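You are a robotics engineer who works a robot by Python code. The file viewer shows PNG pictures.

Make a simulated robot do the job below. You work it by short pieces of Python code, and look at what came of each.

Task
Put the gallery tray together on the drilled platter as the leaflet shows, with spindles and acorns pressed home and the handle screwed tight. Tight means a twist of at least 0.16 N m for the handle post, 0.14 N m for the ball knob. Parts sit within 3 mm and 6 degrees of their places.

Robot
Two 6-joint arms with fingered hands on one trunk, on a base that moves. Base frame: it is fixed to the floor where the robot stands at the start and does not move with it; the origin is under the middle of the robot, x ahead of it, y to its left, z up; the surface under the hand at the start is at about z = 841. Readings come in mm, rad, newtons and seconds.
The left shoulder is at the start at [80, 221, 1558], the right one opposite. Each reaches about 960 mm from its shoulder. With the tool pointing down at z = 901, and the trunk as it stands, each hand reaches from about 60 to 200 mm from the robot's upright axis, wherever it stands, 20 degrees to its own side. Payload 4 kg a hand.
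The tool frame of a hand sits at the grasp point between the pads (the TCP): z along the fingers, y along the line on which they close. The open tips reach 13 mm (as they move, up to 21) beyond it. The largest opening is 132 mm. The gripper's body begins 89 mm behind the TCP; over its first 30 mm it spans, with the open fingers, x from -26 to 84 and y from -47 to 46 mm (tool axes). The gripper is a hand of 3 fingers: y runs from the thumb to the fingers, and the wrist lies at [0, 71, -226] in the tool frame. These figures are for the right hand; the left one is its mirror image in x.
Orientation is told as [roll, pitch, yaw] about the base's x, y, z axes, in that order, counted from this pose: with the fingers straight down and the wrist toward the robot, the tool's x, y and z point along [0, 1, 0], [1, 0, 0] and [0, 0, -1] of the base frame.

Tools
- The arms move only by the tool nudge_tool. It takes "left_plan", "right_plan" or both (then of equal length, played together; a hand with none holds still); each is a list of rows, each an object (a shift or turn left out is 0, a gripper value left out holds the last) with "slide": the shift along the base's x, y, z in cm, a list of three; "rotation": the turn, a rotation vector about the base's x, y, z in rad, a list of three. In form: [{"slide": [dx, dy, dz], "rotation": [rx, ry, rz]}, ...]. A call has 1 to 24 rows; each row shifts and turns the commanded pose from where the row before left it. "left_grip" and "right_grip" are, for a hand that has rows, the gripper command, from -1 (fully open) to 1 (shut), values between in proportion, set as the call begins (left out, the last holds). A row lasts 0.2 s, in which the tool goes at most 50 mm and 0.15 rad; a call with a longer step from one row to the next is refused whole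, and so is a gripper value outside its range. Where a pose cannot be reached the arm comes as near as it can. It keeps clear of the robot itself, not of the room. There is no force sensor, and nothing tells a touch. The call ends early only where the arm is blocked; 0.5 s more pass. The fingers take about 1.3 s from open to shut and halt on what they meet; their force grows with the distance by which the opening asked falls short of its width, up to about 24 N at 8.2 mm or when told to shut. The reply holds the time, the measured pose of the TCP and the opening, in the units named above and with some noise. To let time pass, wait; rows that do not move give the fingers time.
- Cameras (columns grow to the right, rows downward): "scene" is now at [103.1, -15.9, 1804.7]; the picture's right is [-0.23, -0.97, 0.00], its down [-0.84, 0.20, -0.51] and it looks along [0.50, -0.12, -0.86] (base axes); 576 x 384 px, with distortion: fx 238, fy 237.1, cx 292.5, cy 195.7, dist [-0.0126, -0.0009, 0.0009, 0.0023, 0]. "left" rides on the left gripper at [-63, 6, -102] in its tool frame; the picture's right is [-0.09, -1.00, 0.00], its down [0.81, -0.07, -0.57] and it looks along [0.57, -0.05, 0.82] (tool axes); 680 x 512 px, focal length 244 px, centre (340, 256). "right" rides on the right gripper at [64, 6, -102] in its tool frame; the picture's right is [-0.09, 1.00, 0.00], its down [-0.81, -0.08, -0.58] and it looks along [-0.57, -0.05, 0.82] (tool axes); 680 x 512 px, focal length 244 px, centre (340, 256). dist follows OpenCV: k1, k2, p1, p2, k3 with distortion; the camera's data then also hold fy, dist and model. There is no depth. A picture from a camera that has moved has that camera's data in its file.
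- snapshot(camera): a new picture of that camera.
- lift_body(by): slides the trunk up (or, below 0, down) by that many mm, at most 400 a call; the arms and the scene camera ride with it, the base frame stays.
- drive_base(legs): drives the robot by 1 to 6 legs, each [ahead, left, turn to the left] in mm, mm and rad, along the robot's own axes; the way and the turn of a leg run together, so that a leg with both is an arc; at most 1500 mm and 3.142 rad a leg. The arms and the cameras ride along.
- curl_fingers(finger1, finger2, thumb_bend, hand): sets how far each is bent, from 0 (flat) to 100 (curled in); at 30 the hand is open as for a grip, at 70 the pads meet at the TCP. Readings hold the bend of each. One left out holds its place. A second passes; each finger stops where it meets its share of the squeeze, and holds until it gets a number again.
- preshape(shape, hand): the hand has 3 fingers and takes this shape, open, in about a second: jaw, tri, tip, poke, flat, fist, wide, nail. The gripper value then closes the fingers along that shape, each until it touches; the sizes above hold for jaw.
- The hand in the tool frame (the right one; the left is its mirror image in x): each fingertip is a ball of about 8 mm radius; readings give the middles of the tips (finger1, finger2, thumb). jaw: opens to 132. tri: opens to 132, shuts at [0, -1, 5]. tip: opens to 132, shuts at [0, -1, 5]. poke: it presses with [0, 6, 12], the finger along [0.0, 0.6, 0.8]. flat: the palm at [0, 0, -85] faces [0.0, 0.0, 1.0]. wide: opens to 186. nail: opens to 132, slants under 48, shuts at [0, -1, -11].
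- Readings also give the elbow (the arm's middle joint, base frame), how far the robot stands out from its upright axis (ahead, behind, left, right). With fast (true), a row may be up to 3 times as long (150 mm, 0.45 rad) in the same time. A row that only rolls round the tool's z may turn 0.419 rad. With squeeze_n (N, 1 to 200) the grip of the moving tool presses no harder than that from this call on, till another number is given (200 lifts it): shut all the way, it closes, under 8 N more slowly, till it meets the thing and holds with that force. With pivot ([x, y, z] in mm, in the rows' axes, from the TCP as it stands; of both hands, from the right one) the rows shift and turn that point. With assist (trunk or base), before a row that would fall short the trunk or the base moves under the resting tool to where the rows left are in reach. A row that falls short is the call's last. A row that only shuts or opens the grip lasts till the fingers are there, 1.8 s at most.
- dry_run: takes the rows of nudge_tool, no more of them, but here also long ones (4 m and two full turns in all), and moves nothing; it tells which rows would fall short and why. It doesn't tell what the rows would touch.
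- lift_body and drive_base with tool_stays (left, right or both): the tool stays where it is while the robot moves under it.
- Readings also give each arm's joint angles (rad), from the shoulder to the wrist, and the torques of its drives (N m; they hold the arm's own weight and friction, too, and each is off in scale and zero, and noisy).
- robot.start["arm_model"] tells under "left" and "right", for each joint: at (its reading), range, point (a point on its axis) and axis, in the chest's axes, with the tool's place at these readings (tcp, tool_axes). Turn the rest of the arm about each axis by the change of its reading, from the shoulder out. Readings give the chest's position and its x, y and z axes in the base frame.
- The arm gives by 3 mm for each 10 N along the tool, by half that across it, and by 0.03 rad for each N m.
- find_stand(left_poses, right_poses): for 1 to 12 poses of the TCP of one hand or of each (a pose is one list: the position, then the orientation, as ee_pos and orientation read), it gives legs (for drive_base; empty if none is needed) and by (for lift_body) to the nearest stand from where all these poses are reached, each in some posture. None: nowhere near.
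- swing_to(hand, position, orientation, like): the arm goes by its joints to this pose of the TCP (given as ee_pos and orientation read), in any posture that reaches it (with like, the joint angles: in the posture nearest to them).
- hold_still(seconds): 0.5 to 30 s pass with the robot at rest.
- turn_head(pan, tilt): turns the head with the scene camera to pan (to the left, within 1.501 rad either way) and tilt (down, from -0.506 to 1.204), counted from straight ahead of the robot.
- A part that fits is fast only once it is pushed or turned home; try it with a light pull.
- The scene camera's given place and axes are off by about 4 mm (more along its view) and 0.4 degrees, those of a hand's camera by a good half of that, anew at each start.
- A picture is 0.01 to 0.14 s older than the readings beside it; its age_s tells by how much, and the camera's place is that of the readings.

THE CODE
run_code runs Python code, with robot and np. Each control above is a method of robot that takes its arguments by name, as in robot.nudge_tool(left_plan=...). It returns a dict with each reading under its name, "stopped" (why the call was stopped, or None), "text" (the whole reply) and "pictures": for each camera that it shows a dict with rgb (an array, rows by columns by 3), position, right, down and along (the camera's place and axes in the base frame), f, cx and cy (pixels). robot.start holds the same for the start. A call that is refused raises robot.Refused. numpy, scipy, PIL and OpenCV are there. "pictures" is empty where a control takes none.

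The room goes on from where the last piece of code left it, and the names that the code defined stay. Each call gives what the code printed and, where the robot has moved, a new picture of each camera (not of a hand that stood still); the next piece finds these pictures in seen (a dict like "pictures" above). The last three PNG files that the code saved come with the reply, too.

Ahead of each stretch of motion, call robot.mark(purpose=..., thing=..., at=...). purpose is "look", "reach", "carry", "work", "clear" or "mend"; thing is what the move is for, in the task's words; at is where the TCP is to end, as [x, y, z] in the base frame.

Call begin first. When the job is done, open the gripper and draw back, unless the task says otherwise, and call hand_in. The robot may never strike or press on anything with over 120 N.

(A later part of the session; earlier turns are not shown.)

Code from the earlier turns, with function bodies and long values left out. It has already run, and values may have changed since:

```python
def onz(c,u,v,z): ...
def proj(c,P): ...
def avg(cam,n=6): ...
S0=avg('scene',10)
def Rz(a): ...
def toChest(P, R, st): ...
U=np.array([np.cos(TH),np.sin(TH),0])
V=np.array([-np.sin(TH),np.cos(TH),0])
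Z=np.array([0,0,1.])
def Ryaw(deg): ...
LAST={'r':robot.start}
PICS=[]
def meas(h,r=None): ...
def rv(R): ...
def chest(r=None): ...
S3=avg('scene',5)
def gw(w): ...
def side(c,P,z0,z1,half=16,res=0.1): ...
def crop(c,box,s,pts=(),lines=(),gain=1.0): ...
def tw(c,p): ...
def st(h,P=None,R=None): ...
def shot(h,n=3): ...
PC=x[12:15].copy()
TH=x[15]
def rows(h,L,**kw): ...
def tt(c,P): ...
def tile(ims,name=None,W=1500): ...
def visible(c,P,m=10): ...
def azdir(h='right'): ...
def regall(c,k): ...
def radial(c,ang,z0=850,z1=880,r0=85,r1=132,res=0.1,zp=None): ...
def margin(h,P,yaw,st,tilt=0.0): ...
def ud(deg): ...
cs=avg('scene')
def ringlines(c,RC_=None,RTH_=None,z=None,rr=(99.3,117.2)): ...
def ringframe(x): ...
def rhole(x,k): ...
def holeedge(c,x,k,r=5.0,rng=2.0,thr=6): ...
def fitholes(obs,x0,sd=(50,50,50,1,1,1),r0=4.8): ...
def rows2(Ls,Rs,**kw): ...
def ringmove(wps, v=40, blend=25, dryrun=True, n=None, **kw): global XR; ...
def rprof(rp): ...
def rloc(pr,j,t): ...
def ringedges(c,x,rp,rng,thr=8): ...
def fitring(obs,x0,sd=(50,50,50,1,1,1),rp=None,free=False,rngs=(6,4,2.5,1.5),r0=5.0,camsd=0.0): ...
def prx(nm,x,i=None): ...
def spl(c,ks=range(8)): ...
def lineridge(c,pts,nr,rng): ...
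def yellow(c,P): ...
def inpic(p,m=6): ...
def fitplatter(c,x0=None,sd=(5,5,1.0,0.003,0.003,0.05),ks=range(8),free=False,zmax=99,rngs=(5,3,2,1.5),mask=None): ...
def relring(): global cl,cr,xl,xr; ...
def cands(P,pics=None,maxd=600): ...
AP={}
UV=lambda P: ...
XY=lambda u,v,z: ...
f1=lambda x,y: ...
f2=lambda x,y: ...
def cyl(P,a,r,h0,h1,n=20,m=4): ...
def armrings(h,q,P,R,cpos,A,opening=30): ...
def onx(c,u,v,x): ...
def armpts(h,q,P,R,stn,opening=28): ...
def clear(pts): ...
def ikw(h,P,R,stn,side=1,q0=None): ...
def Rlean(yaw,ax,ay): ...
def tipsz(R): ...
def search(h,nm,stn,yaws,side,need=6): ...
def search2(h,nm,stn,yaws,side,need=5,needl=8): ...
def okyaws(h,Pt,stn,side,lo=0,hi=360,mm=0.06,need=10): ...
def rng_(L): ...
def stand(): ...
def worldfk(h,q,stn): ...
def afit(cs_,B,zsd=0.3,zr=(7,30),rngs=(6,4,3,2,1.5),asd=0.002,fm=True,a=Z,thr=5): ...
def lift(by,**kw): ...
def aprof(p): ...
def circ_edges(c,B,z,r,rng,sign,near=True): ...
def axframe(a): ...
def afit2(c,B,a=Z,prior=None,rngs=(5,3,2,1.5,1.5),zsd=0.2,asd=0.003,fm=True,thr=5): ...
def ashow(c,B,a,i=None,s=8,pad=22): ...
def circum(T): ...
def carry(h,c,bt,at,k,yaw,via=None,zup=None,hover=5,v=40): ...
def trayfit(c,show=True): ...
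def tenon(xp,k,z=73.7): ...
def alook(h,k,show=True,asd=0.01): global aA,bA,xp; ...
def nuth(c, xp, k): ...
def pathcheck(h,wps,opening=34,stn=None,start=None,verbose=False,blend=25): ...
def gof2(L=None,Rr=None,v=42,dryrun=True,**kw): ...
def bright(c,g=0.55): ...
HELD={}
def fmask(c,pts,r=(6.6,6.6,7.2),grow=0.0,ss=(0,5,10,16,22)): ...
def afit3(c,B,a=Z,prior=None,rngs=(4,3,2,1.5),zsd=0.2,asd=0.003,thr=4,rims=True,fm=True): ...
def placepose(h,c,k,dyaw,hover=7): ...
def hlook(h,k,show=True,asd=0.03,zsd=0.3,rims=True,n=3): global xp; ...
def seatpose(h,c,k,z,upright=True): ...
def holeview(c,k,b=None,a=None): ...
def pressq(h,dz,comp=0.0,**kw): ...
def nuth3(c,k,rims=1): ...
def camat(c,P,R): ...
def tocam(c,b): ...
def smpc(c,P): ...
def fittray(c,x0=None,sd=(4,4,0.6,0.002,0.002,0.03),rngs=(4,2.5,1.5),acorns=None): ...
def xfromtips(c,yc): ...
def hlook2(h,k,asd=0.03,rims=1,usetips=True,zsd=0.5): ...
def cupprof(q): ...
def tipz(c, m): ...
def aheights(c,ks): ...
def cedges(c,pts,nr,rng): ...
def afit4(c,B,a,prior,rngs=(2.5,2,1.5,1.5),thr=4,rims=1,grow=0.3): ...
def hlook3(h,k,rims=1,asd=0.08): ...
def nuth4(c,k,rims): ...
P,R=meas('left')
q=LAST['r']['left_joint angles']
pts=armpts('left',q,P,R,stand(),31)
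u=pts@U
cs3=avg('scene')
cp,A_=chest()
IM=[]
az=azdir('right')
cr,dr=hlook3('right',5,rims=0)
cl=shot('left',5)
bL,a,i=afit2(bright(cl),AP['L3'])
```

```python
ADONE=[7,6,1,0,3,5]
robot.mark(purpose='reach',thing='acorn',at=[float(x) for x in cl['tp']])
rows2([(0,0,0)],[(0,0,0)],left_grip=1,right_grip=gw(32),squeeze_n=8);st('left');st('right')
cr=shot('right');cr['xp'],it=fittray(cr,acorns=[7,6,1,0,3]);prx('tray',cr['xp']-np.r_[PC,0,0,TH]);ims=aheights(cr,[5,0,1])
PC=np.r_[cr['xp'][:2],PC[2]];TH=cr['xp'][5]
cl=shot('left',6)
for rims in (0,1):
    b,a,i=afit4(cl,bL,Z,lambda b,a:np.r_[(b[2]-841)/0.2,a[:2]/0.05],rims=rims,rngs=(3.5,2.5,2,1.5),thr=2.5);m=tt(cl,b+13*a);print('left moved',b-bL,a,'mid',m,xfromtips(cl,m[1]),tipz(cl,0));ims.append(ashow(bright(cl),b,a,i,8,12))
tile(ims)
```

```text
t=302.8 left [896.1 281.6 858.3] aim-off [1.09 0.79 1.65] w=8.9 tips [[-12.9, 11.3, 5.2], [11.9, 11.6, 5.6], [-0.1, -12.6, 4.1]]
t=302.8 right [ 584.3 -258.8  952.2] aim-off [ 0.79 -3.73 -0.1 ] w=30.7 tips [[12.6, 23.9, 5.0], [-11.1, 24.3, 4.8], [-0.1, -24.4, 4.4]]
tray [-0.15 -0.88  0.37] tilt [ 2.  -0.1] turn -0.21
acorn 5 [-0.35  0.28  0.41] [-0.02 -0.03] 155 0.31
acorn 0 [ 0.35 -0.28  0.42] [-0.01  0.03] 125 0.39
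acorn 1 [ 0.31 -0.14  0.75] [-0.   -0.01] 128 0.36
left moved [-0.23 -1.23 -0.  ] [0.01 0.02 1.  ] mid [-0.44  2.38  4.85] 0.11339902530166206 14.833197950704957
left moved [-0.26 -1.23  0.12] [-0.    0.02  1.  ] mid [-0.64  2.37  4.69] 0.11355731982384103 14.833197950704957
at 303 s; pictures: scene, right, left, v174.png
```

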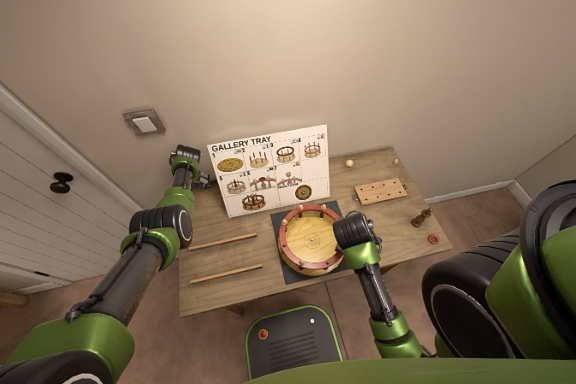

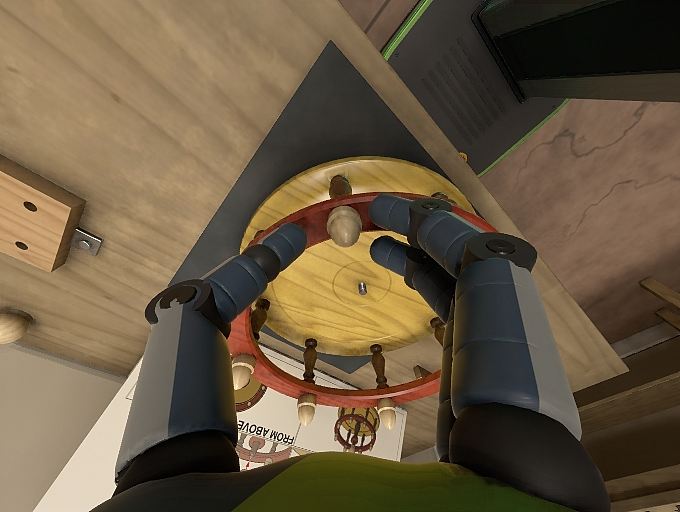

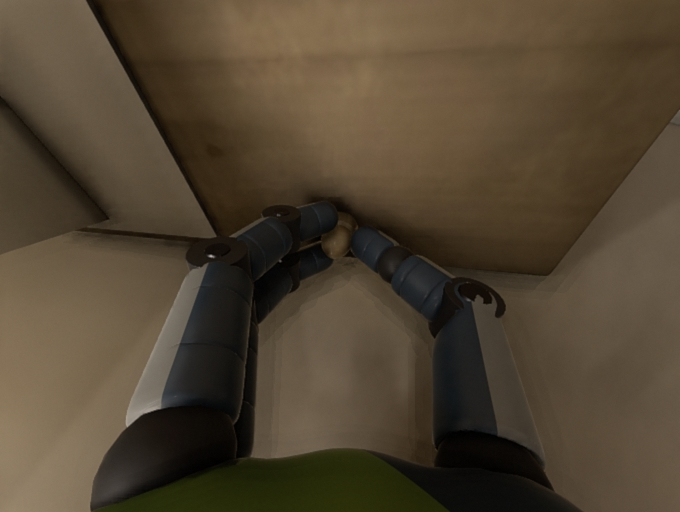

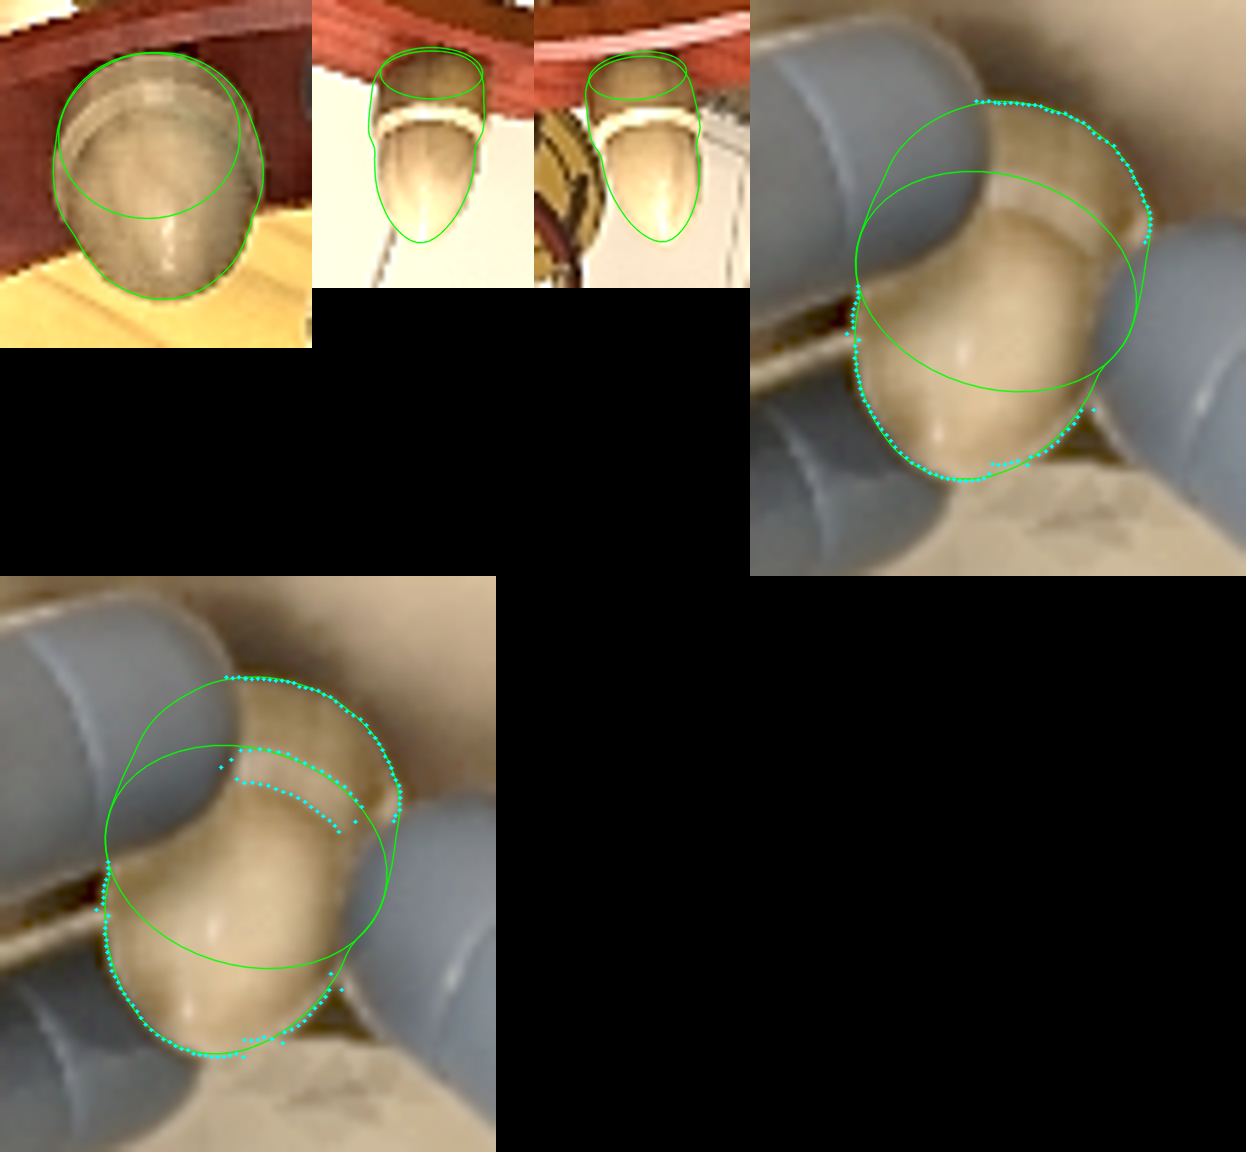

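```python
HELD['left']=(tt(cl,b),cl['tR'].T@a);XOFF=m[0]-xfromtips(cl,m[1]);R_grip=tipz(cl,0)
opts=[(round(float(ikw('left',*placepose('left',cl,2,dy,9),stand(),-1)[0]),2),dy) for dy in range(-100,1,10)];print(opts)
dy=max(d for m_,d in opts if m_>0.3)
Pl,Rl=placepose('left',cl,2,dy,hover=9)
Wl=[(cl['tp']-50*cl['tR'][:,2]+[0,0,5],cl['tR']),(XY(800,115,950),Rz(np.radians(dy*0.2))@cl['tR']),(XY(660,0,985),Rz(np.radians(dy*0.65))@cl['tR']),(np.r_[Pl[:2],986]+25*V,Rl),(Pl+[0,0,15],Rl),(Pl,Rl)]
R4=Ryaw(135);P4=XY(UV(AP['R4'])[0]-2,UV(AP['R4'])[1]+135,892)
Wr=[(cr['tp']+[0,0,40],cr['tR']),(XY(660,-520,975),Ryaw(142)),(P4+[0,0,30]-40*U,R4),(P4,R4)]
o1=pathcheck('left',Wl,15);o2=pathcheck('right',Wr)
if min(o1[:,0].min(),o2[:,0].min())>0.08 and o1[1:,1].min()>6 and o1[:,2].min()>10:
    robot.mark(purpose='carry',thing='acorn',at=[float(x) for x in Pl-[0,0,16.4]])
    gof2((cl,Wl),(cr,Wr),v=42);st('left');st('right')
    IM=[];cl,dl=hlook3('left',2,rims=0);tile(IM+[holeview(cl,2)]);cr=shot('right')
```

```text
[(0.26, -100), (0.44, -90), (0.52, -80), (0.47, -70), (0.41, -60), (0.33, -50), (0.25, -40), (0.15, -30), (0.06, -20), (-0.02, -10), (-0.14, 0)]
margin 0.29 wall 9 leaflet 18 over ring 18 | at end [  0.3 334.1 192.9  18.4]
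margin 0.15 wall 55 leaflet 126 over ring 12 | at end [  0.6  55.2 125.6 999. ]
t=307.2 left [590.6 -54.5 961.8] aim-off [ 0.72 -0.29  2.41] w=5.0 tips [[-12.0, 9.3, 5.5], [12.2, 9.7, 4.9], [-0.4, -11.4, 3.1]]
t=307.2 right [ 960.6 -439.2  891.9] aim-off [-1.58 -1.43 -0.71] w=31.1 tips [[12.6, 23.9, 5.0], [-11.1, 24.3, 4.8], [-0.3, -24.5, 3.7]]
tray [-0.3   0.02  0.37] tilt [-0.2  0.7] turn -0.1
left shift in hand [1.95 1.58 2.38] axis [-0.01  0.23] 74 0.29 mid [-0.99  2.06  6.65] x by tips 0.12 R 13.73 
   base - seat [-0.71 -4.85 15.18] by grip [-0.83 -1.81 16.84] toward camera [-0.53  0.85] | j2,j4 7.38 8.56
at 307 s; pictures: scene, right, left, v175.png
```

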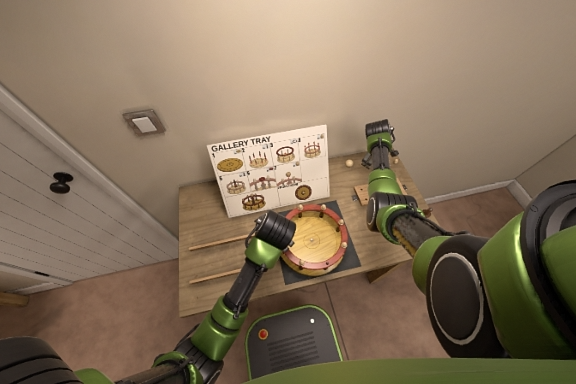

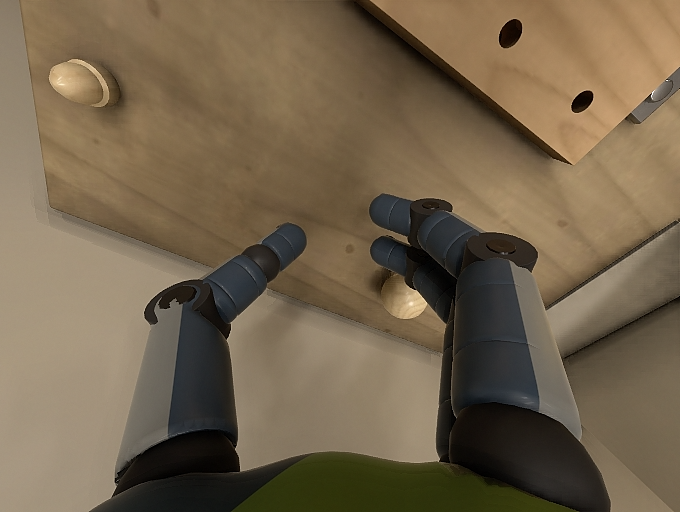

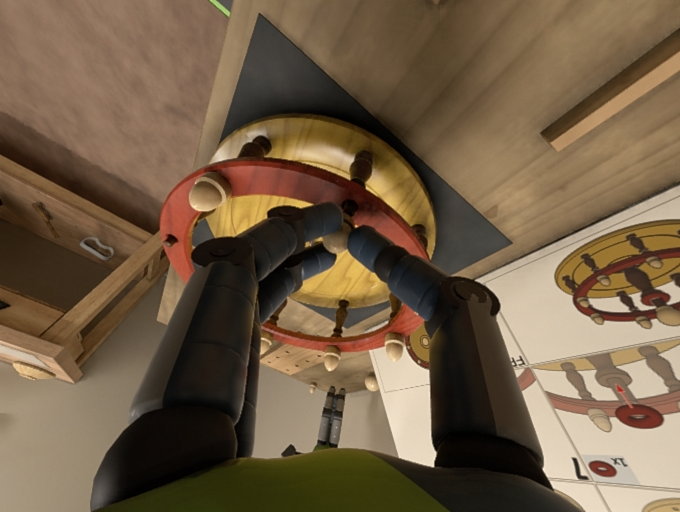

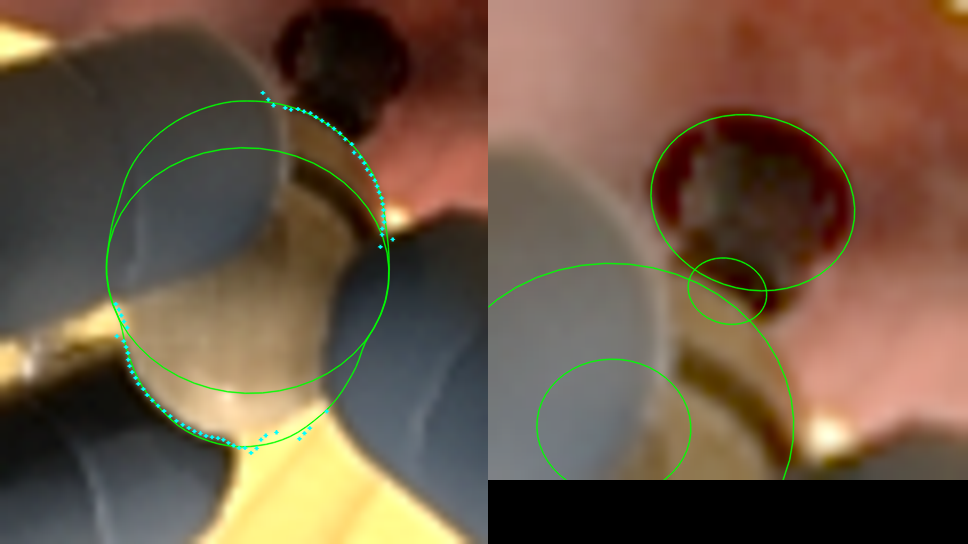

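```python
ims=[]
for at0 in ((0,0,-1),(0.05,0.12,-0.99),(0.1,0.2,-0.97)):
    a0=cl['tR']@np.array(at0);a0/=np.linalg.norm(a0);b0=tw(cl,[-0.1,2.4,7.8])-13*a0
    b,a,i=afit4(cl,b0,a0,lambda b,a:np.r_[(tt(cl,b+13*a)[0]+0.1)/0.4,(tt(cl,b+13*a)[2]-7.8)/1.0,a[:2]/0.5],rims=-1,rngs=(3,2.5,2,1.5,1.5))
    print('mid',tt(cl,b+13*a),'base',tt(cl,b),'axis',a,cl['tR'].T@a,'base-seat',b-tenon(cl['xp'],2,66.3),i['n'],round(i['rms'],2));ims.append(ashow(i['c'],b,a,i,9,6))
tile(ims+[crop(bright(cl,0.7),(315,200,365,256),9)])
```

```text
mid [-0.48  2.35  8.27] base [-0.32  1.49 21.24] axis [-0.05  0.22  0.97] [-0.01  0.07 -1.  ] base-seat [-0.02 -5.69 13.74] 111 0.27
mid [-0.48  2.34  8.26] base [-0.33  1.5  21.23] axis [-0.05  0.22  0.97] [-0.01  0.06 -1.  ] base-seat [-0.03 -5.68 13.75] 111 0.27
mid [-0.47  2.35  8.27] base [-0.32  1.49 21.24] axis [-0.05  0.22  0.97] [-0.01  0.07 -1.  ] base-seat [-0.01 -5.68 13.74] 111 0.27
at 307 s; pictures: v176.png
```

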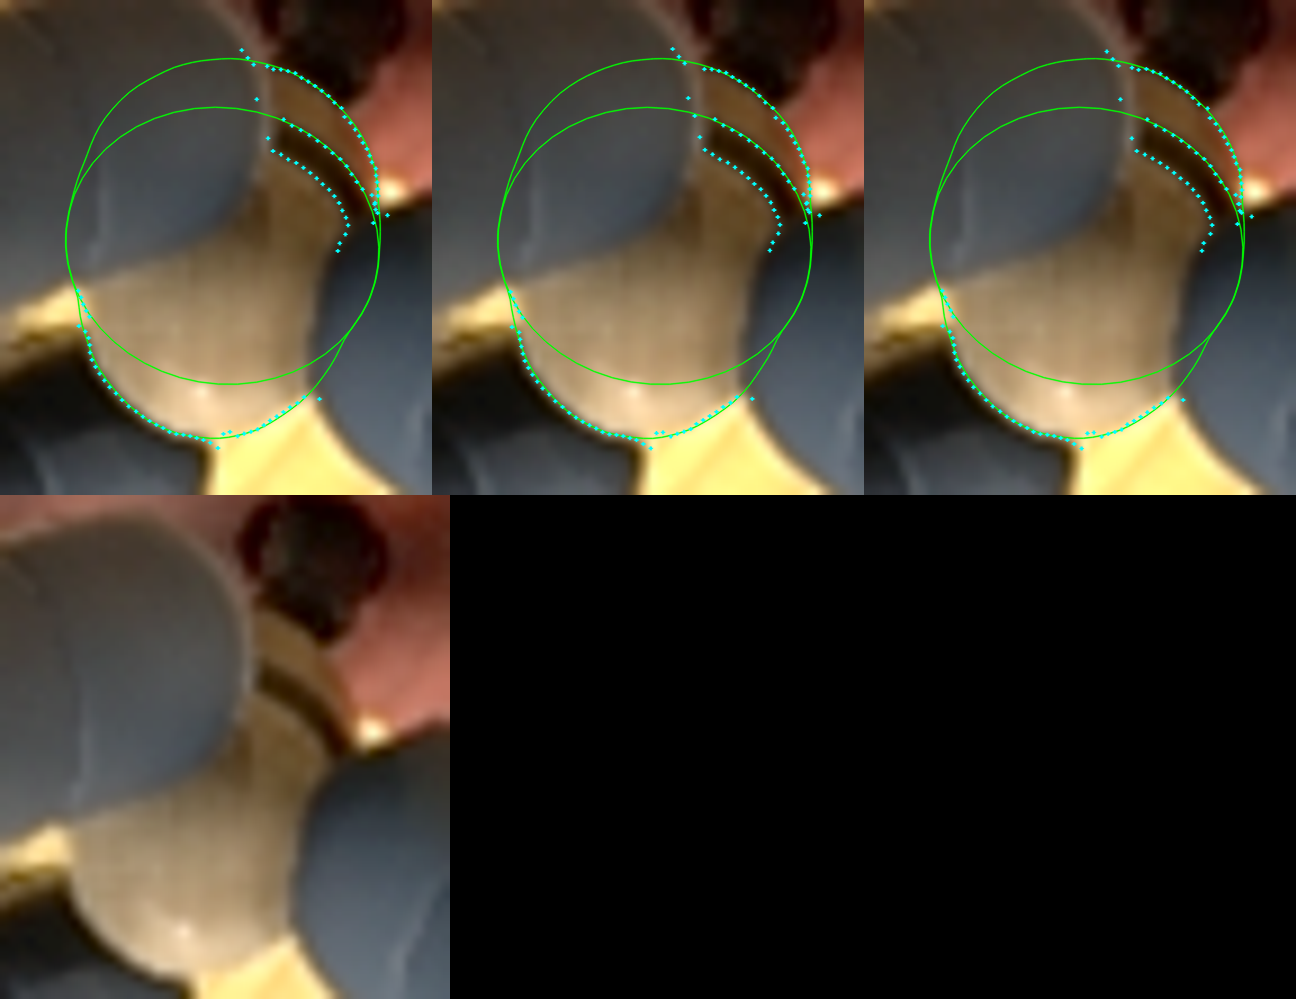

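```python
d_=(b-cl['position']);d_/=np.linalg.norm(d_);b=b+0.3*d_
HELD['left']=(tt(cl,b),cl['tR'].T@a)
Pl,Rl=seatpose('left',cl,2,10.8);Pl=Pl+0.4*tocam(cl,b);print(ikw('left',Pl,Rl,stand(),-1))
gof2((cl,[(Pl,Rl)]),None,v=24,squeeze_n=6);st('left')
IM=[];cl,dl=hlook3('left',2,rims=-1);tile(IM+[holeview(cl,2)])
```

```text
(np.float64(0.1877280845966638), array([-0.87,  0.05,  0.  ,  1.92, -0.65, -1.82, -1.93]))
t=308.6 left [591.8 -51.8 959.5] aim-off [1.05 0.88 2.04] w=4.5 tips [[-12.0, 9.3, 5.5], [12.2, 9.7, 4.9], [-0.2, -10.7, 3.9]]
tray [-0.57  0.07  0.71] tilt [ 0.2 -0.1] turn 0.02
left shift in hand [-0.26  0.05  0.27] axis [ 0.01 -0.01] 109 0.29 mid [-0.41  2.34  8.81] x by tips 0.12 R 13.51 
   base - seat [0.04 2.44 9.2 ] by grip [0.26 2.29 9.46] toward camera [-0.64  0.77] | j2,j4 10.24 8.4
at 309 s; pictures: scene, left, v177.png
```

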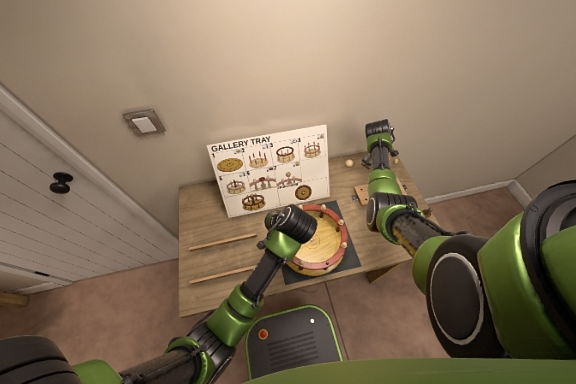

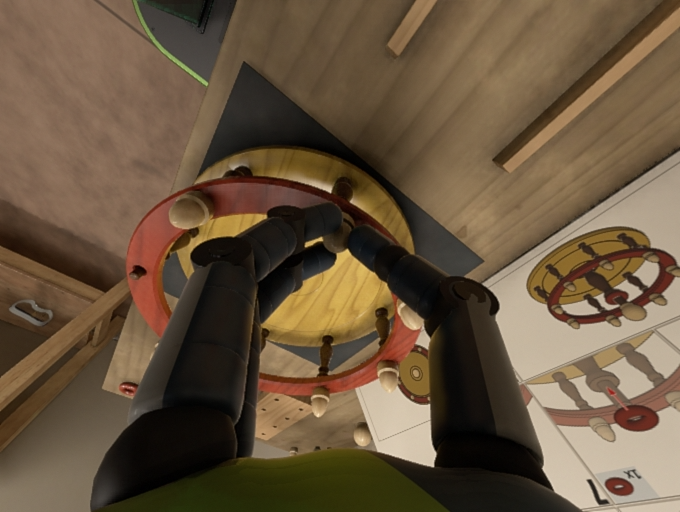

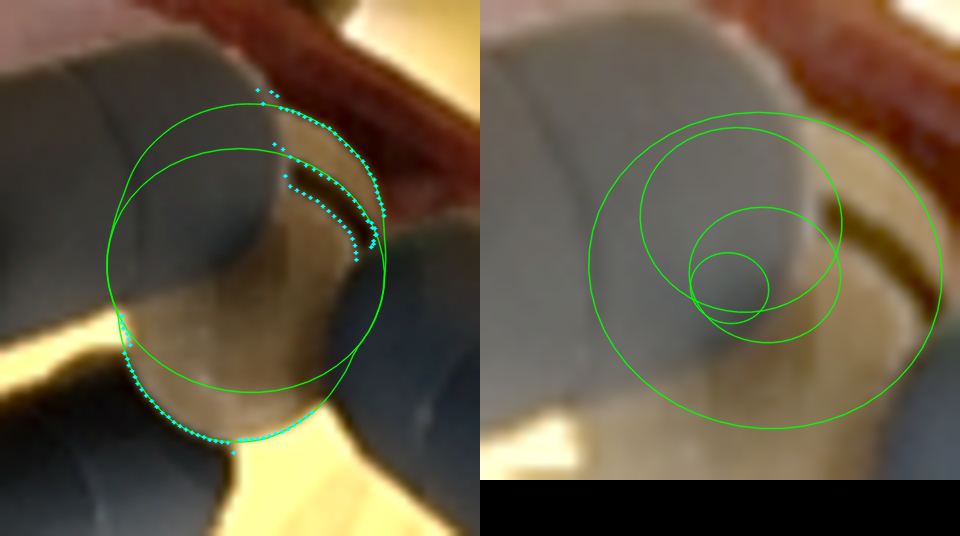

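```python
HELD['left']=(tt(cl,cl['b']),cl['tR'].T@cl['a'])
rows('left',[(-0.2,-1.5,0.6)]);st('left')
IM=[];cl,dl=hlook3('left',2,rims=-1);tile(IM+[holeview(cl,2)])
```

```text
t=309.1 left [591.7 -53.6 959.3] aim-off [1.15 0.58 1.24] w=4.5 tips [[-12.0, 9.3, 5.5], [12.2, 9.7, 4.9], [-0.2, -10.7, 3.9]]
tray [-0.24 -0.23  0.31] tilt [ 0.  -0.3] turn 0.08
left shift in hand [-0.1   0.23  0.03] axis [ 0.03 -0.01] 108 0.3 mid [-0.4   2.35  8.83] x by tips 0.12 R 13.51 
   base - seat [-0.74  0.68 10.4 ] by grip [-0.5   0.76 10.41] toward camera [-0.64  0.77] | j2,j4 9.18 8.8
at 309 s; pictures: scene, v178.png
```

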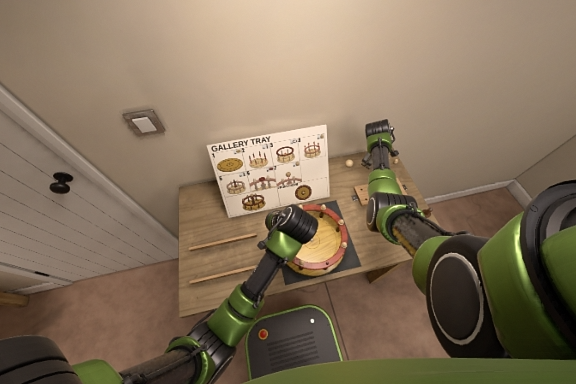

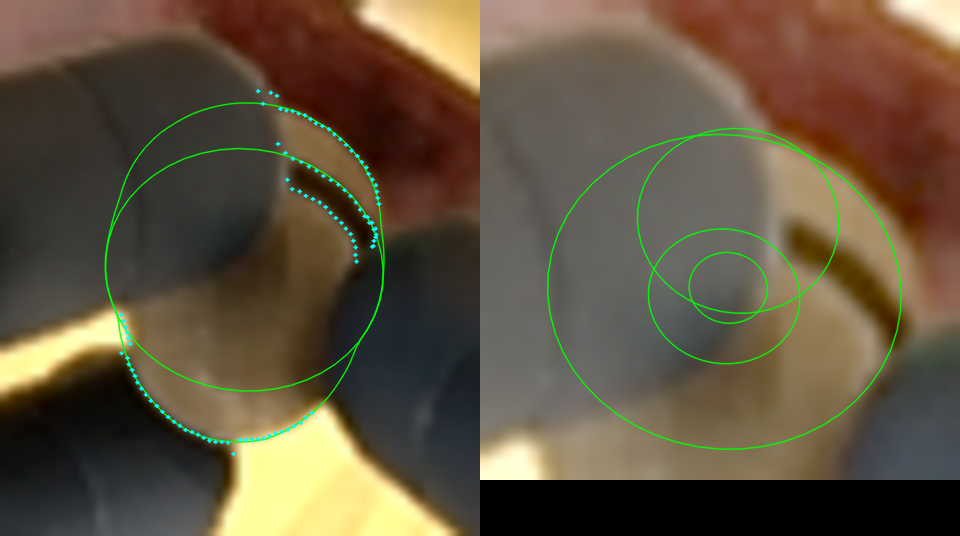

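```python
robot.mark(purpose='work',thing='acorn',at=[float(x) for x in cl['tp']-dl])
rows('left',[(0.15,-0.25,-1.9),(0,0,-1.9),(0,0,-1.9)]);st('left')
IM=[];cl,dl=hlook3('left',2,rims=0);tile(IM)
```

```text
t=310.2 left [591.3 -53.5 952.8] aim-off [0.6  0.93 0.44] w=4.5 tips [[-12.0, 9.3, 5.5], [12.2, 9.7, 4.9], [-0.2, -10.7, 3.9]]
tray [-1.03 -0.32  0.11] tilt [-0.3  0. ] turn -0.01
left shift in hand [-0.06 -0.11  0.08] axis [ 0.01 -0.02] 75 0.25 mid [-0.39  2.34  8.89] x by tips 0.12 R 13.51 
   base - seat [0.54 0.57 4.14] by grip [0.51 0.46 4.22] toward camera [-0.64  0.77] | j2,j4 9.29 8.64
at 310 s; pictures: scene, left, v179.png
```

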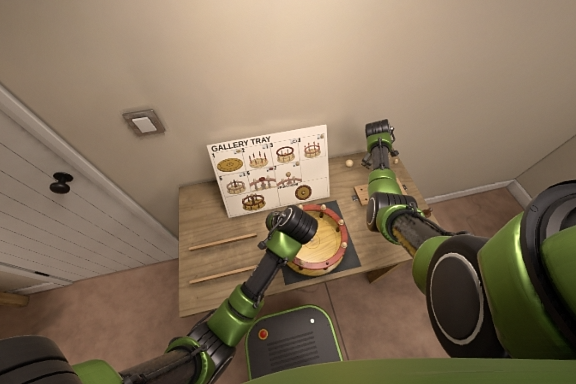

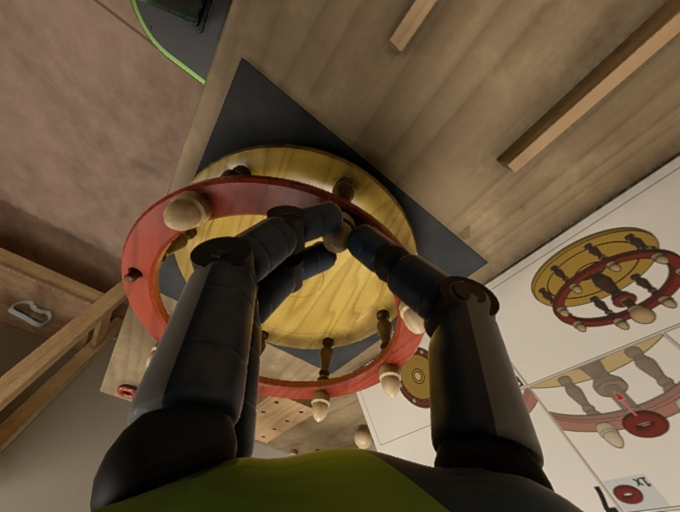

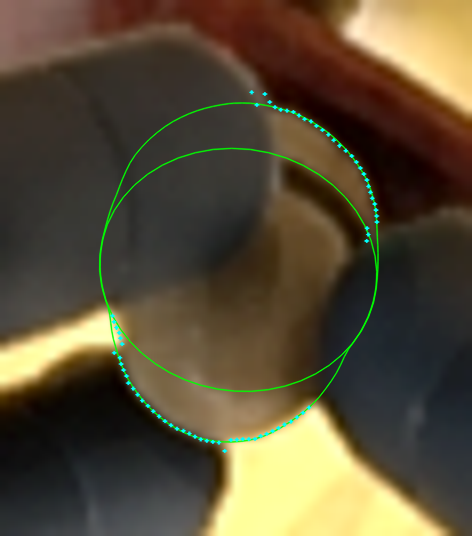

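```python
pressq('left',12.5,1.7,squeeze_n=11)
IM=[];cl,dl=hlook3('left',2,rims=0);h_=nuth4(cl,2,0);print(h_)
if h_<1.4 and LAST['r']['left_joint torques'][1]<4:
    pressq('left',-12.5,-1.7);cl,dl=hlook3('left',2,rims=0);print(nuth4(cl,2,0))
tile(IM)
```

```text
t=311.6 left [590.6 -54.2 947.8] aim-off [ 1.36 -0.65  7.94] w=5.8 tips [[-12.0, 9.3, 5.5], [12.2, 9.7, 4.9], [0.3, -9.9, 2.5]]
tray [-0.52  0.03 -0.04] tilt [-0.7 -0.2] turn 0.07
left shift in hand [ 0.09 -0.05 -1.35] axis [-0.01 -0.04] 74 0.21 mid [-0.1   2.76  7.5 ] x by tips 0.12 R 13.26 
   base - seat [-0.23 -0.51  0.07] by grip [-0.4  -0.53 -1.27] toward camera [-0.64  0.77] | j2,j4 2.46 2.65
1.48
at 312 s; pictures: scene, left, v180.png
```

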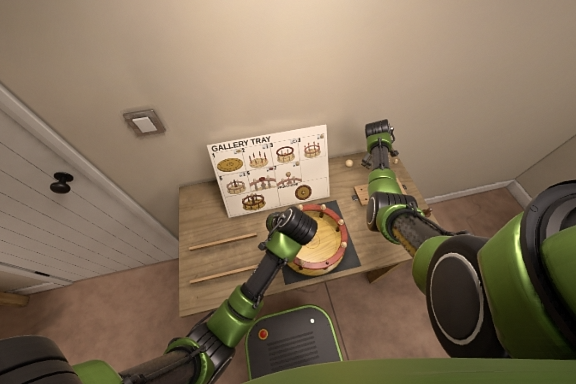

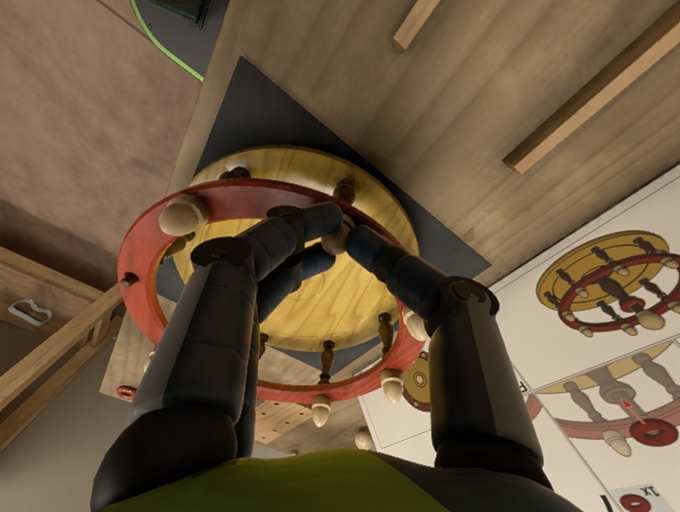

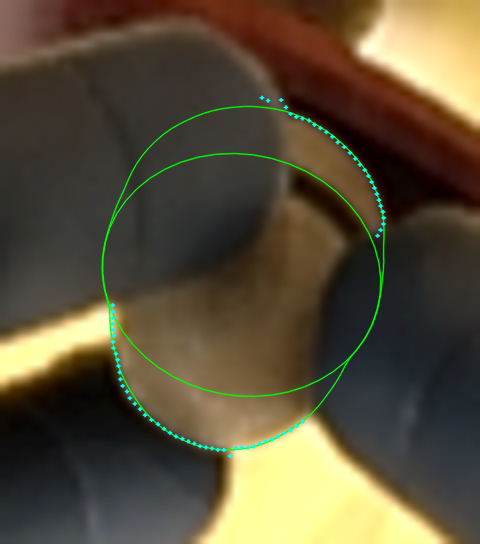

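```python
pressq('left',2.5,0.6)
IM=[];cl,dl=hlook3('left',2,rims=0);print(nuth4(cl,2,0))
pressq('left',-14.5,-2.3);cl,dl=hlook3('left',2,rims=0);print(nuth4(cl,2,0))
tile(IM)
```

```text
t=312.1 left [590.5 -54.  947.7] aim-off [ 1.77 -0.76 10.34] w=5.4 tips [[-12.0, 9.3, 5.5], [12.2, 9.7, 4.9], [0.3, -9.9, 2.5]]
tray [-0.57  0.04 -0.13] tilt [-0.6 -0.6] turn 0.08
left shift in hand [ 0.09 -0.05 -1.42] axis [-0.02 -0.05] 73 0.22 mid [-0.1   2.9   7.44] x by tips 0.12 R 13.26 
   base - seat [-0.26 -0.35  0.15] by grip [-0.43 -0.37 -1.27] toward camera [-0.64  0.77] | j2,j4 0.68 1.54
1.15
t=313.6 left [591.6 -53.1 951. ] aim-off [ 0.9   1.33 -0.86] w=2.6 tips [[-11.7, 7.8, 6.2], [12.0, 9.8, 6.3], [0.3, -9.9, 2.5]]
tray [-0.48 -0.36  0.28] tilt [ 1.6 -0.5] turn 0.09
left shift in hand [0.12 0.08 0.21] axis [-0.02 -0.03] 66 0.22 mid [-0.41  2.93  9.06] x by tips 0.54 R 13.09 
   base - seat [-0.22  0.93  1.25] by grip [-0.22  1.08  1.46] toward camera [-0.64  0.77] | j2,j4 11.71 10.32
-1.19
at 314 s; pictures: scene, left, v181.png
```

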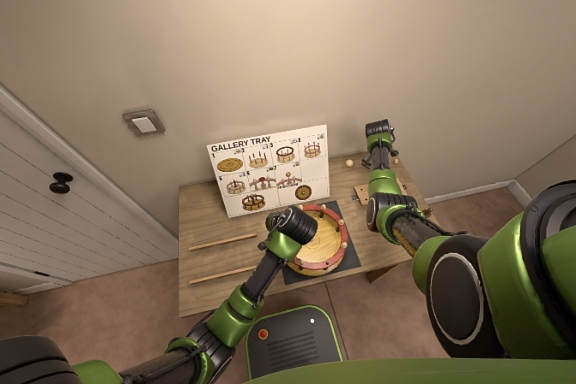

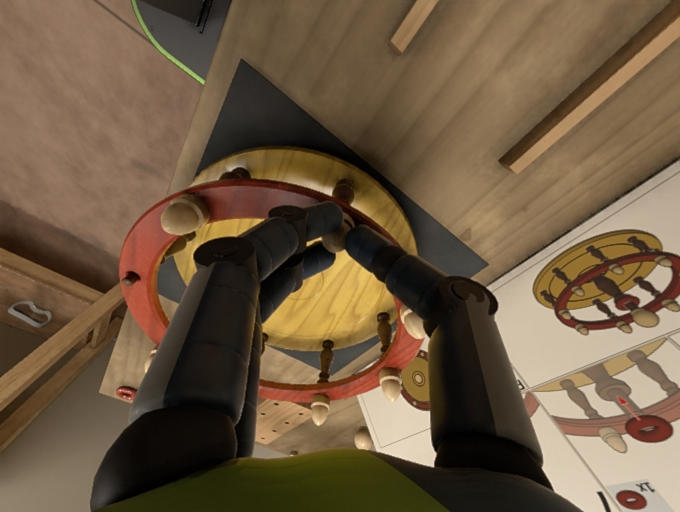

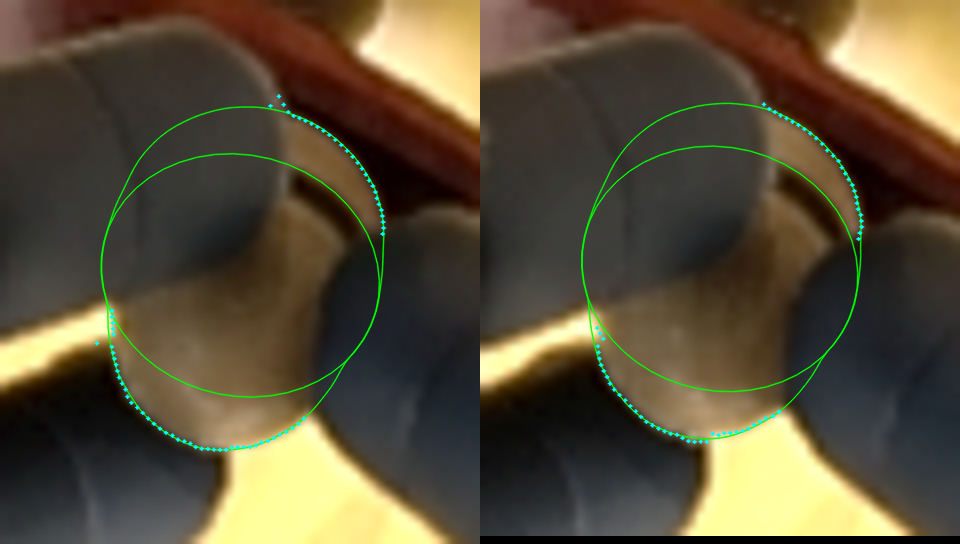

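```python
ADONE=[7,6,1,0,3,5,2]
def yawrange(h,P,stn,ax=0,mm=0.04):
    p,_=toChest(P,np.eye(3),stn);sg=1 if h=='right' else -1;az=np.degrees(np.arctan2(p[1]+221*sg,p[0]-74)+stn[2]);out=[];q=None
    for rel in range(168,-169,-6):
        m,q=ikw(h,P,Rlean(az+rel,ax,0),stn,1 if rel>0 else -1,q0=q);out.append((rel,m))
    ok=[r for r,m in out if m>mm];seg=[]
    for r in ok:
        if seg and seg[-1][1]==r+6: seg[-1][1]=r
        else: seg.append([r,r])
    return round(az),seg,round(float(min(m for r,m in out[3:-3])),2)
s0=stand()
def shifted_stand(du,dv,cz): return (s0[0]+dv*V[0]+du*U[0],s0[1]+dv*V[1]+du*U[1],s0[2],cz)
for du,dv in ((0,-135),(0,-320),(0,-380),(-60,-320),(-190,-100)):
    for cz in (1585,):
        for z in (955,1005):
            print(du,dv,cz,z,[yawrange('right',np.r_[PC[:2],z],shifted_stand(du,dv,cz),ax) for ax in (0,-10,-20)])
for px in ((650,788),(760,768),(622,880),(845,860)):
    print([UV(onz(cs,px[0]/2.5,px[1]/2.5,z)).round(0) for z in (200,300)])
tile([crop(S0,(100,180,576,384),3,gain=1.2),crop(S3,(100,180,576,384),3,gain=1.2)])
```

```text
0 -135 1585 955 [(44, [[168, 66], [-66, -168]], -0.32), (44, [[168, 54], [-54, -168]], -0.15), (44, [[168, 18], [-18, -168]], 0.03)]
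0 -135 1585 1005 [(44, [[168, 78], [-78, -168]], -0.57), (44, [[168, 72], [-72, -168]], -0.36), (44, [[168, 54], [-54, -168]], -0.13)]
0 -320 1585 955 [(62, [[168, 42], [-42, -168]], -0.02), (62, [[168, 24], [-24, -168]], 0.01), (62, [[168, -168]], 0.11)]
0 -320 1585 1005 [(62, [[168, 66], [-66, -168]], -0.27), (62, [[168, 54], [-54, -168]], -0.17), (62, [[168, 42], [-42, -168]], -0.02)]
0 -380 1585 955 [(66, [[168, 48]], -4.07), (66, [[168, -168]], 0.14), (66, [[168, -168]], 0.19)]
0 -380 1585 1005 [(66, [[168, 48], [-48, -168]], -0.01), (66, [[168, 42], [-42, -168]], -0.04), (66, [[168, 12], [-12, -168]], 0.03)]
-60 -320 1585 955 [(57, [[168, 36], [-36, -168]], -0.27), (57, [[168, -168]], 0.11), (57, [[168, -168]], 0.17)]
-60 -320 1585 1005 [(57, [[168, 54], [-54, -168]], -0.08), (57, [[168, 42], [-42, -168]], -0.07), (57, [[168, 24], [-24, -168]], 0.02)]
-190 -100 1585 955 [(29, [[168, 12], [-12, -168]], -0.0), (29, [[168, -168]], 0.08), (29, [[168, -168]], 0.16)]
-190 -100 1585 1005 [(29, [[168, 54], [-54, -168]], -0.13), (29, [[168, 48], [-48, -168]], -0.09), (29, [[168, 30], [-30, -168]], 0.0)]
[array([457.,  31., 200.]), array([447.,  21., 300.])]
[array([ 439., -240.,  200.]), array([ 430., -233.,  300.])]
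[array([286., 125., 200.]), array([286., 108., 300.])]
[array([ 207., -379.,  200.]), array([ 213., -364.,  300.])]
at 314 s; pictures: v182.png
```

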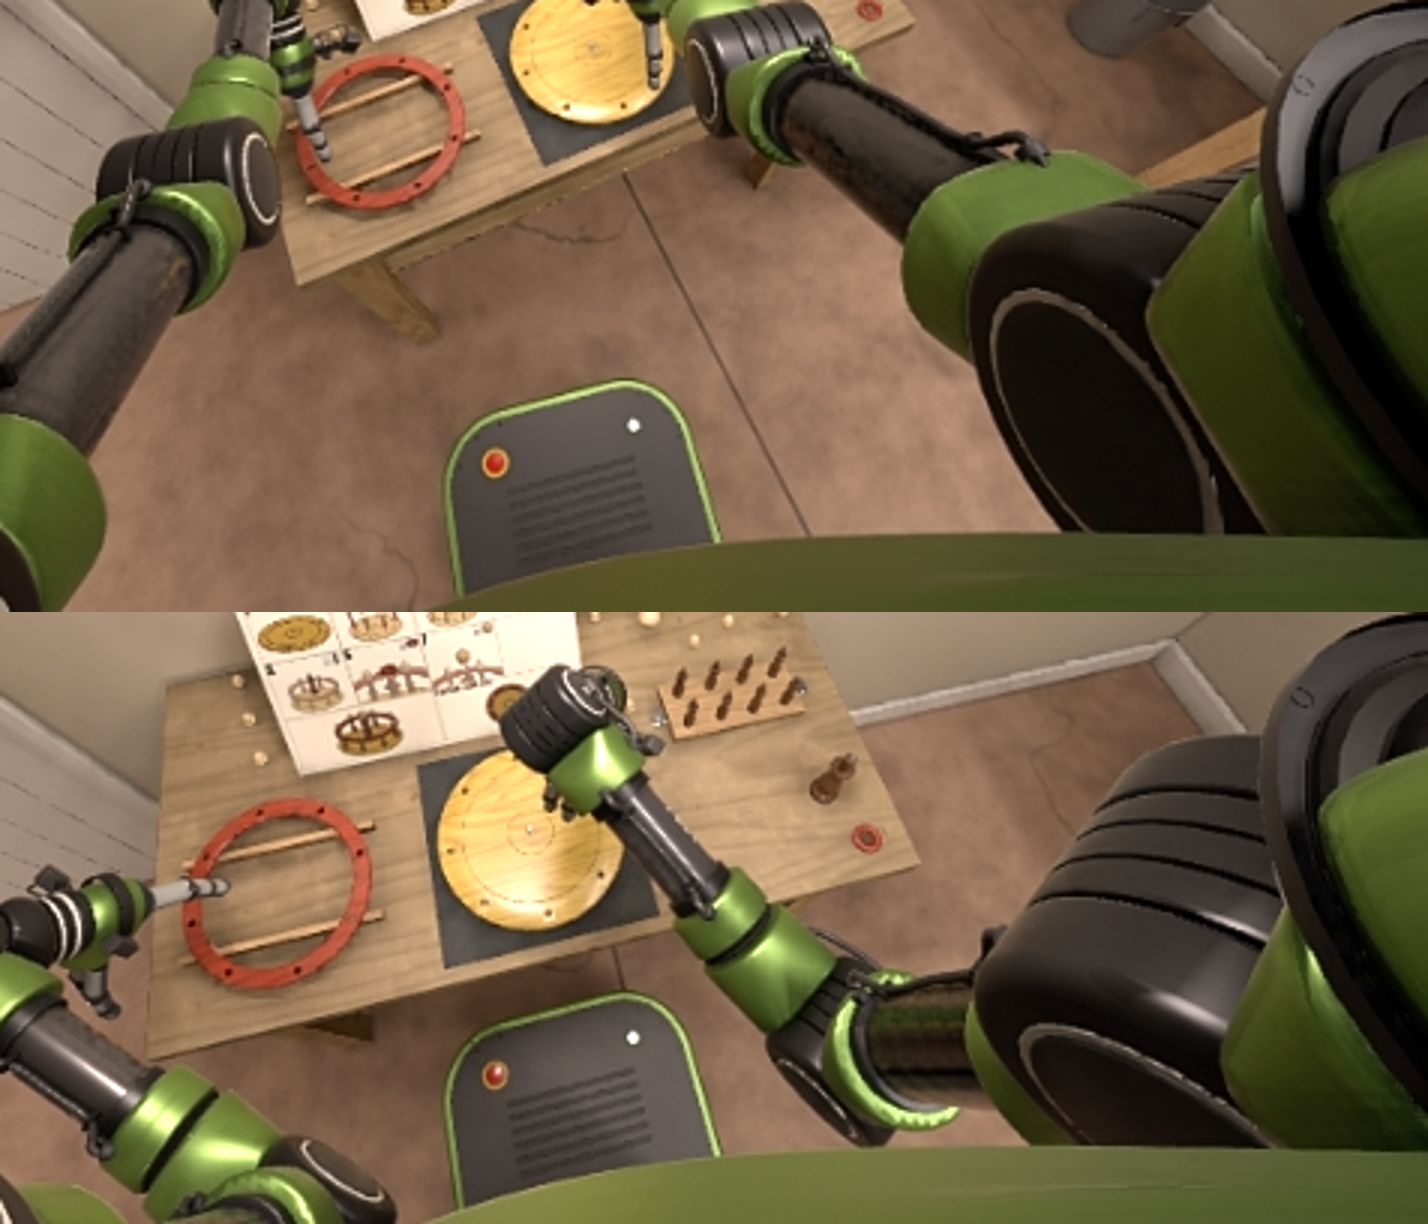

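```python
print('leg',UV(onz(S0,100+760/3,180+185/3,0)),'bench',[UV(onz(S0,100+1140/3,180+178/3,z)).round() for z in (500,850)])
def bestviews(P,n=4,sep=40,maxd=600):
    L=[]
    for j,c in enumerate(PICS):
        if not(visible(c,P,10) and visible(c,P+[0,0,-60],5) and visible(c,P+[0,0,70],5)): continue
        uv=proj(c,P)[0]
        if uv[1]>400 or (uv[1]>200 and 100<uv[0]<600 and not 260<uv[0]<430): continue
        L.append((np.linalg.norm(P-c['position']),j))
    out=[]
    for d,j in sorted(L):
        if all(np.linalg.norm(PICS[j]['position']-PICS[k]['position'])>sep for k in out): out.append(j)
        if len(out)==n: break
    return out
POST=np.array([686,-563,841.]);js=bestviews(POST+[0,0,65],7);print(js,[np.linalg.norm(PICS[j]['position']-POST).round() for j in js])
tile([side(PICS[j],POST,830,1000,half=32,res=0.3) for j in js])
BALL=np.array([980,-356,841.]);ims=[]
for t_ in (233.5,235.2,254.7,256.0,242.2,220.5,217.4,295.4):
    c=[p_ for p_ in PICS if p_['h']=='right' and abs(p_['rd']['time']-t_)<0.06][0]
    if visible(c,BALL): ims.append(side(c,BALL,825,895,half=26,res=0.16))
tile(ims)
```

```text
leg [ 495.35 -743.77    0.  ] bench [array([   96., -1223.,   500.]), array([  96., -904.,  850.])]
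[] []
Traceback (most recent call last):
  File "code222", line 15, in <module>
    tile([side(PICS[j],POST,830,1000,half=32,res=0.3) for j in js])
    ~~~~^^^^^^^^^^^^^^^^^^^^^^^^^^^^^^^^^^^^^^^^^^^^^^^^^^^^^^^^^^^
  File "code31", line 5, in tile
    FN[0]+=1;_tile(ims,f'v{FN[0]}.png',W)
             ~~~~~^^^^^^^^^^^^^^^^^^^^^^^
  File "code22", line 78, in tile
    H=max(i.shape[0] for i in r);o=np.zeros((H,W,3),np.uint8);x=0
ValueError: max() iterable argument is empty
at 314 s; pictures: none, as the robot has not moved
```

```python
POST=np.array([686,-563,841.]);L=[]
for j,c in enumerate(PICS):
    if visible(c,POST,3) and visible(c,POST+[0,0,100],3): L.append((round(np.linalg.norm(POST-c['position'])),j,c['h'],c['rd']['time'],proj(c,POST+[0,0,60])[0].round().tolist()))
print(sorted(L)[:40])
pick=lambda h,t_:[p_ for p_ in PICS if p_['h']==h and abs(p_['rd']['time']-t_)<0.06][0]
a1,a2,a3=pick('left',283.0),pick('left',307.2),pick('left',196.0)
tile([crop(bright(a1,0.8),(0,250,240,512),3),crop(bright(a2,0.8),(0,120,240,420),2.7)])
print(UV(a1['position']),UV(a2['position']))
```

```text
[(586, 220, 'left', 286.4, [361.0, 442.0]), (586, 221, 'left', 287.3, [361.0, 442.0]), (586, 223, 'left', 290.2, [361.0, 441.0]), (587, 222, 'left', 288.5, [361.0, 443.0]), (588, 218, 'left', 285.6, [361.0, 440.0]), (589, 216, 'left', 284.4, [361.0, 435.0]), (590, 214, 'left', 283.0, [357.0, 442.0]), (602, 172, 'left', 242.2, [192.0, 434.0]), (610, 243, 'left', 311.6, [155.0, 433.0]), (610, 244, 'left', 312.1, [156.0, 433.0]), (612, 242, 'left', 310.2, [156.0, 432.0]), (612, 245, 'left', 313.6, [155.0, 434.0]), (613, 176, 'left', 244.8, [216.0, 385.0]), (613, 178, 'left', 245.7, [215.0, 385.0]), (614, 185, 'left', 251.9, [215.0, 385.0]), (615, 174, 'left', 243.9, [216.0, 385.0]), (615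, 241, 'left', 309.1, [159.0, 428.0]), (616, 240, 'left', 308.6, [158.0, 429.0]), (619, 192, 'left', 258.3, [227.0, 364.0]), (619, 193, 'left', 259.1, [226.0, 364.0]), (619, 194, 'left', 260.8, [227.0, 363.0]), (619, 196, 'left', 261.9, [228.0, 363.0]), (620, 190, 'left', 257.1, [228.0, 363.0]), (621, 188, 'left', 256.0, [229.0, 360.0]), (623, 186, 'left', 254.7, [230.0, 359.0]), (630, 238, 'left', 307.2, [202.0, 357.0]), (858, 146, 'left', 215.7, [112.0, 446.0]), (887, 132, 'left', 192.9, [634.0, 441.0]), (892, 6, 'left', 27.6, [634.0, 441.0]), (892, 8, 'left', 29.1, [634.0, 441.0]), (892, 16, 'left', 32.6, [634.0, 441.0]), (892, 18, 'left', 37.9, [635.0, 442.0]), (892, 20, 'left', 43.7, [635.0, 442.0]), (892, 22, 'left', 45.2, [634.0, 441.0]), (892, 24, 'left', 46.6, [634.0, 441.0]), (892, 26, 'left', 47.3, [634.0, 441.0]), (892, 27, 'left', 48.4, [634.0, 441.0]), (892, 29, 'left', 50.1, [634.0, 441.0]), (892, 33, 'left', 55.9, [634.0, 441.0]), (892, 35, 'left', 57.4, [634.0, 441.0])]
[ 494.88 -144.03 1071.94] [ 535.66  -88.99 1049.5 ]
at 314 s; pictures: v184.png
```

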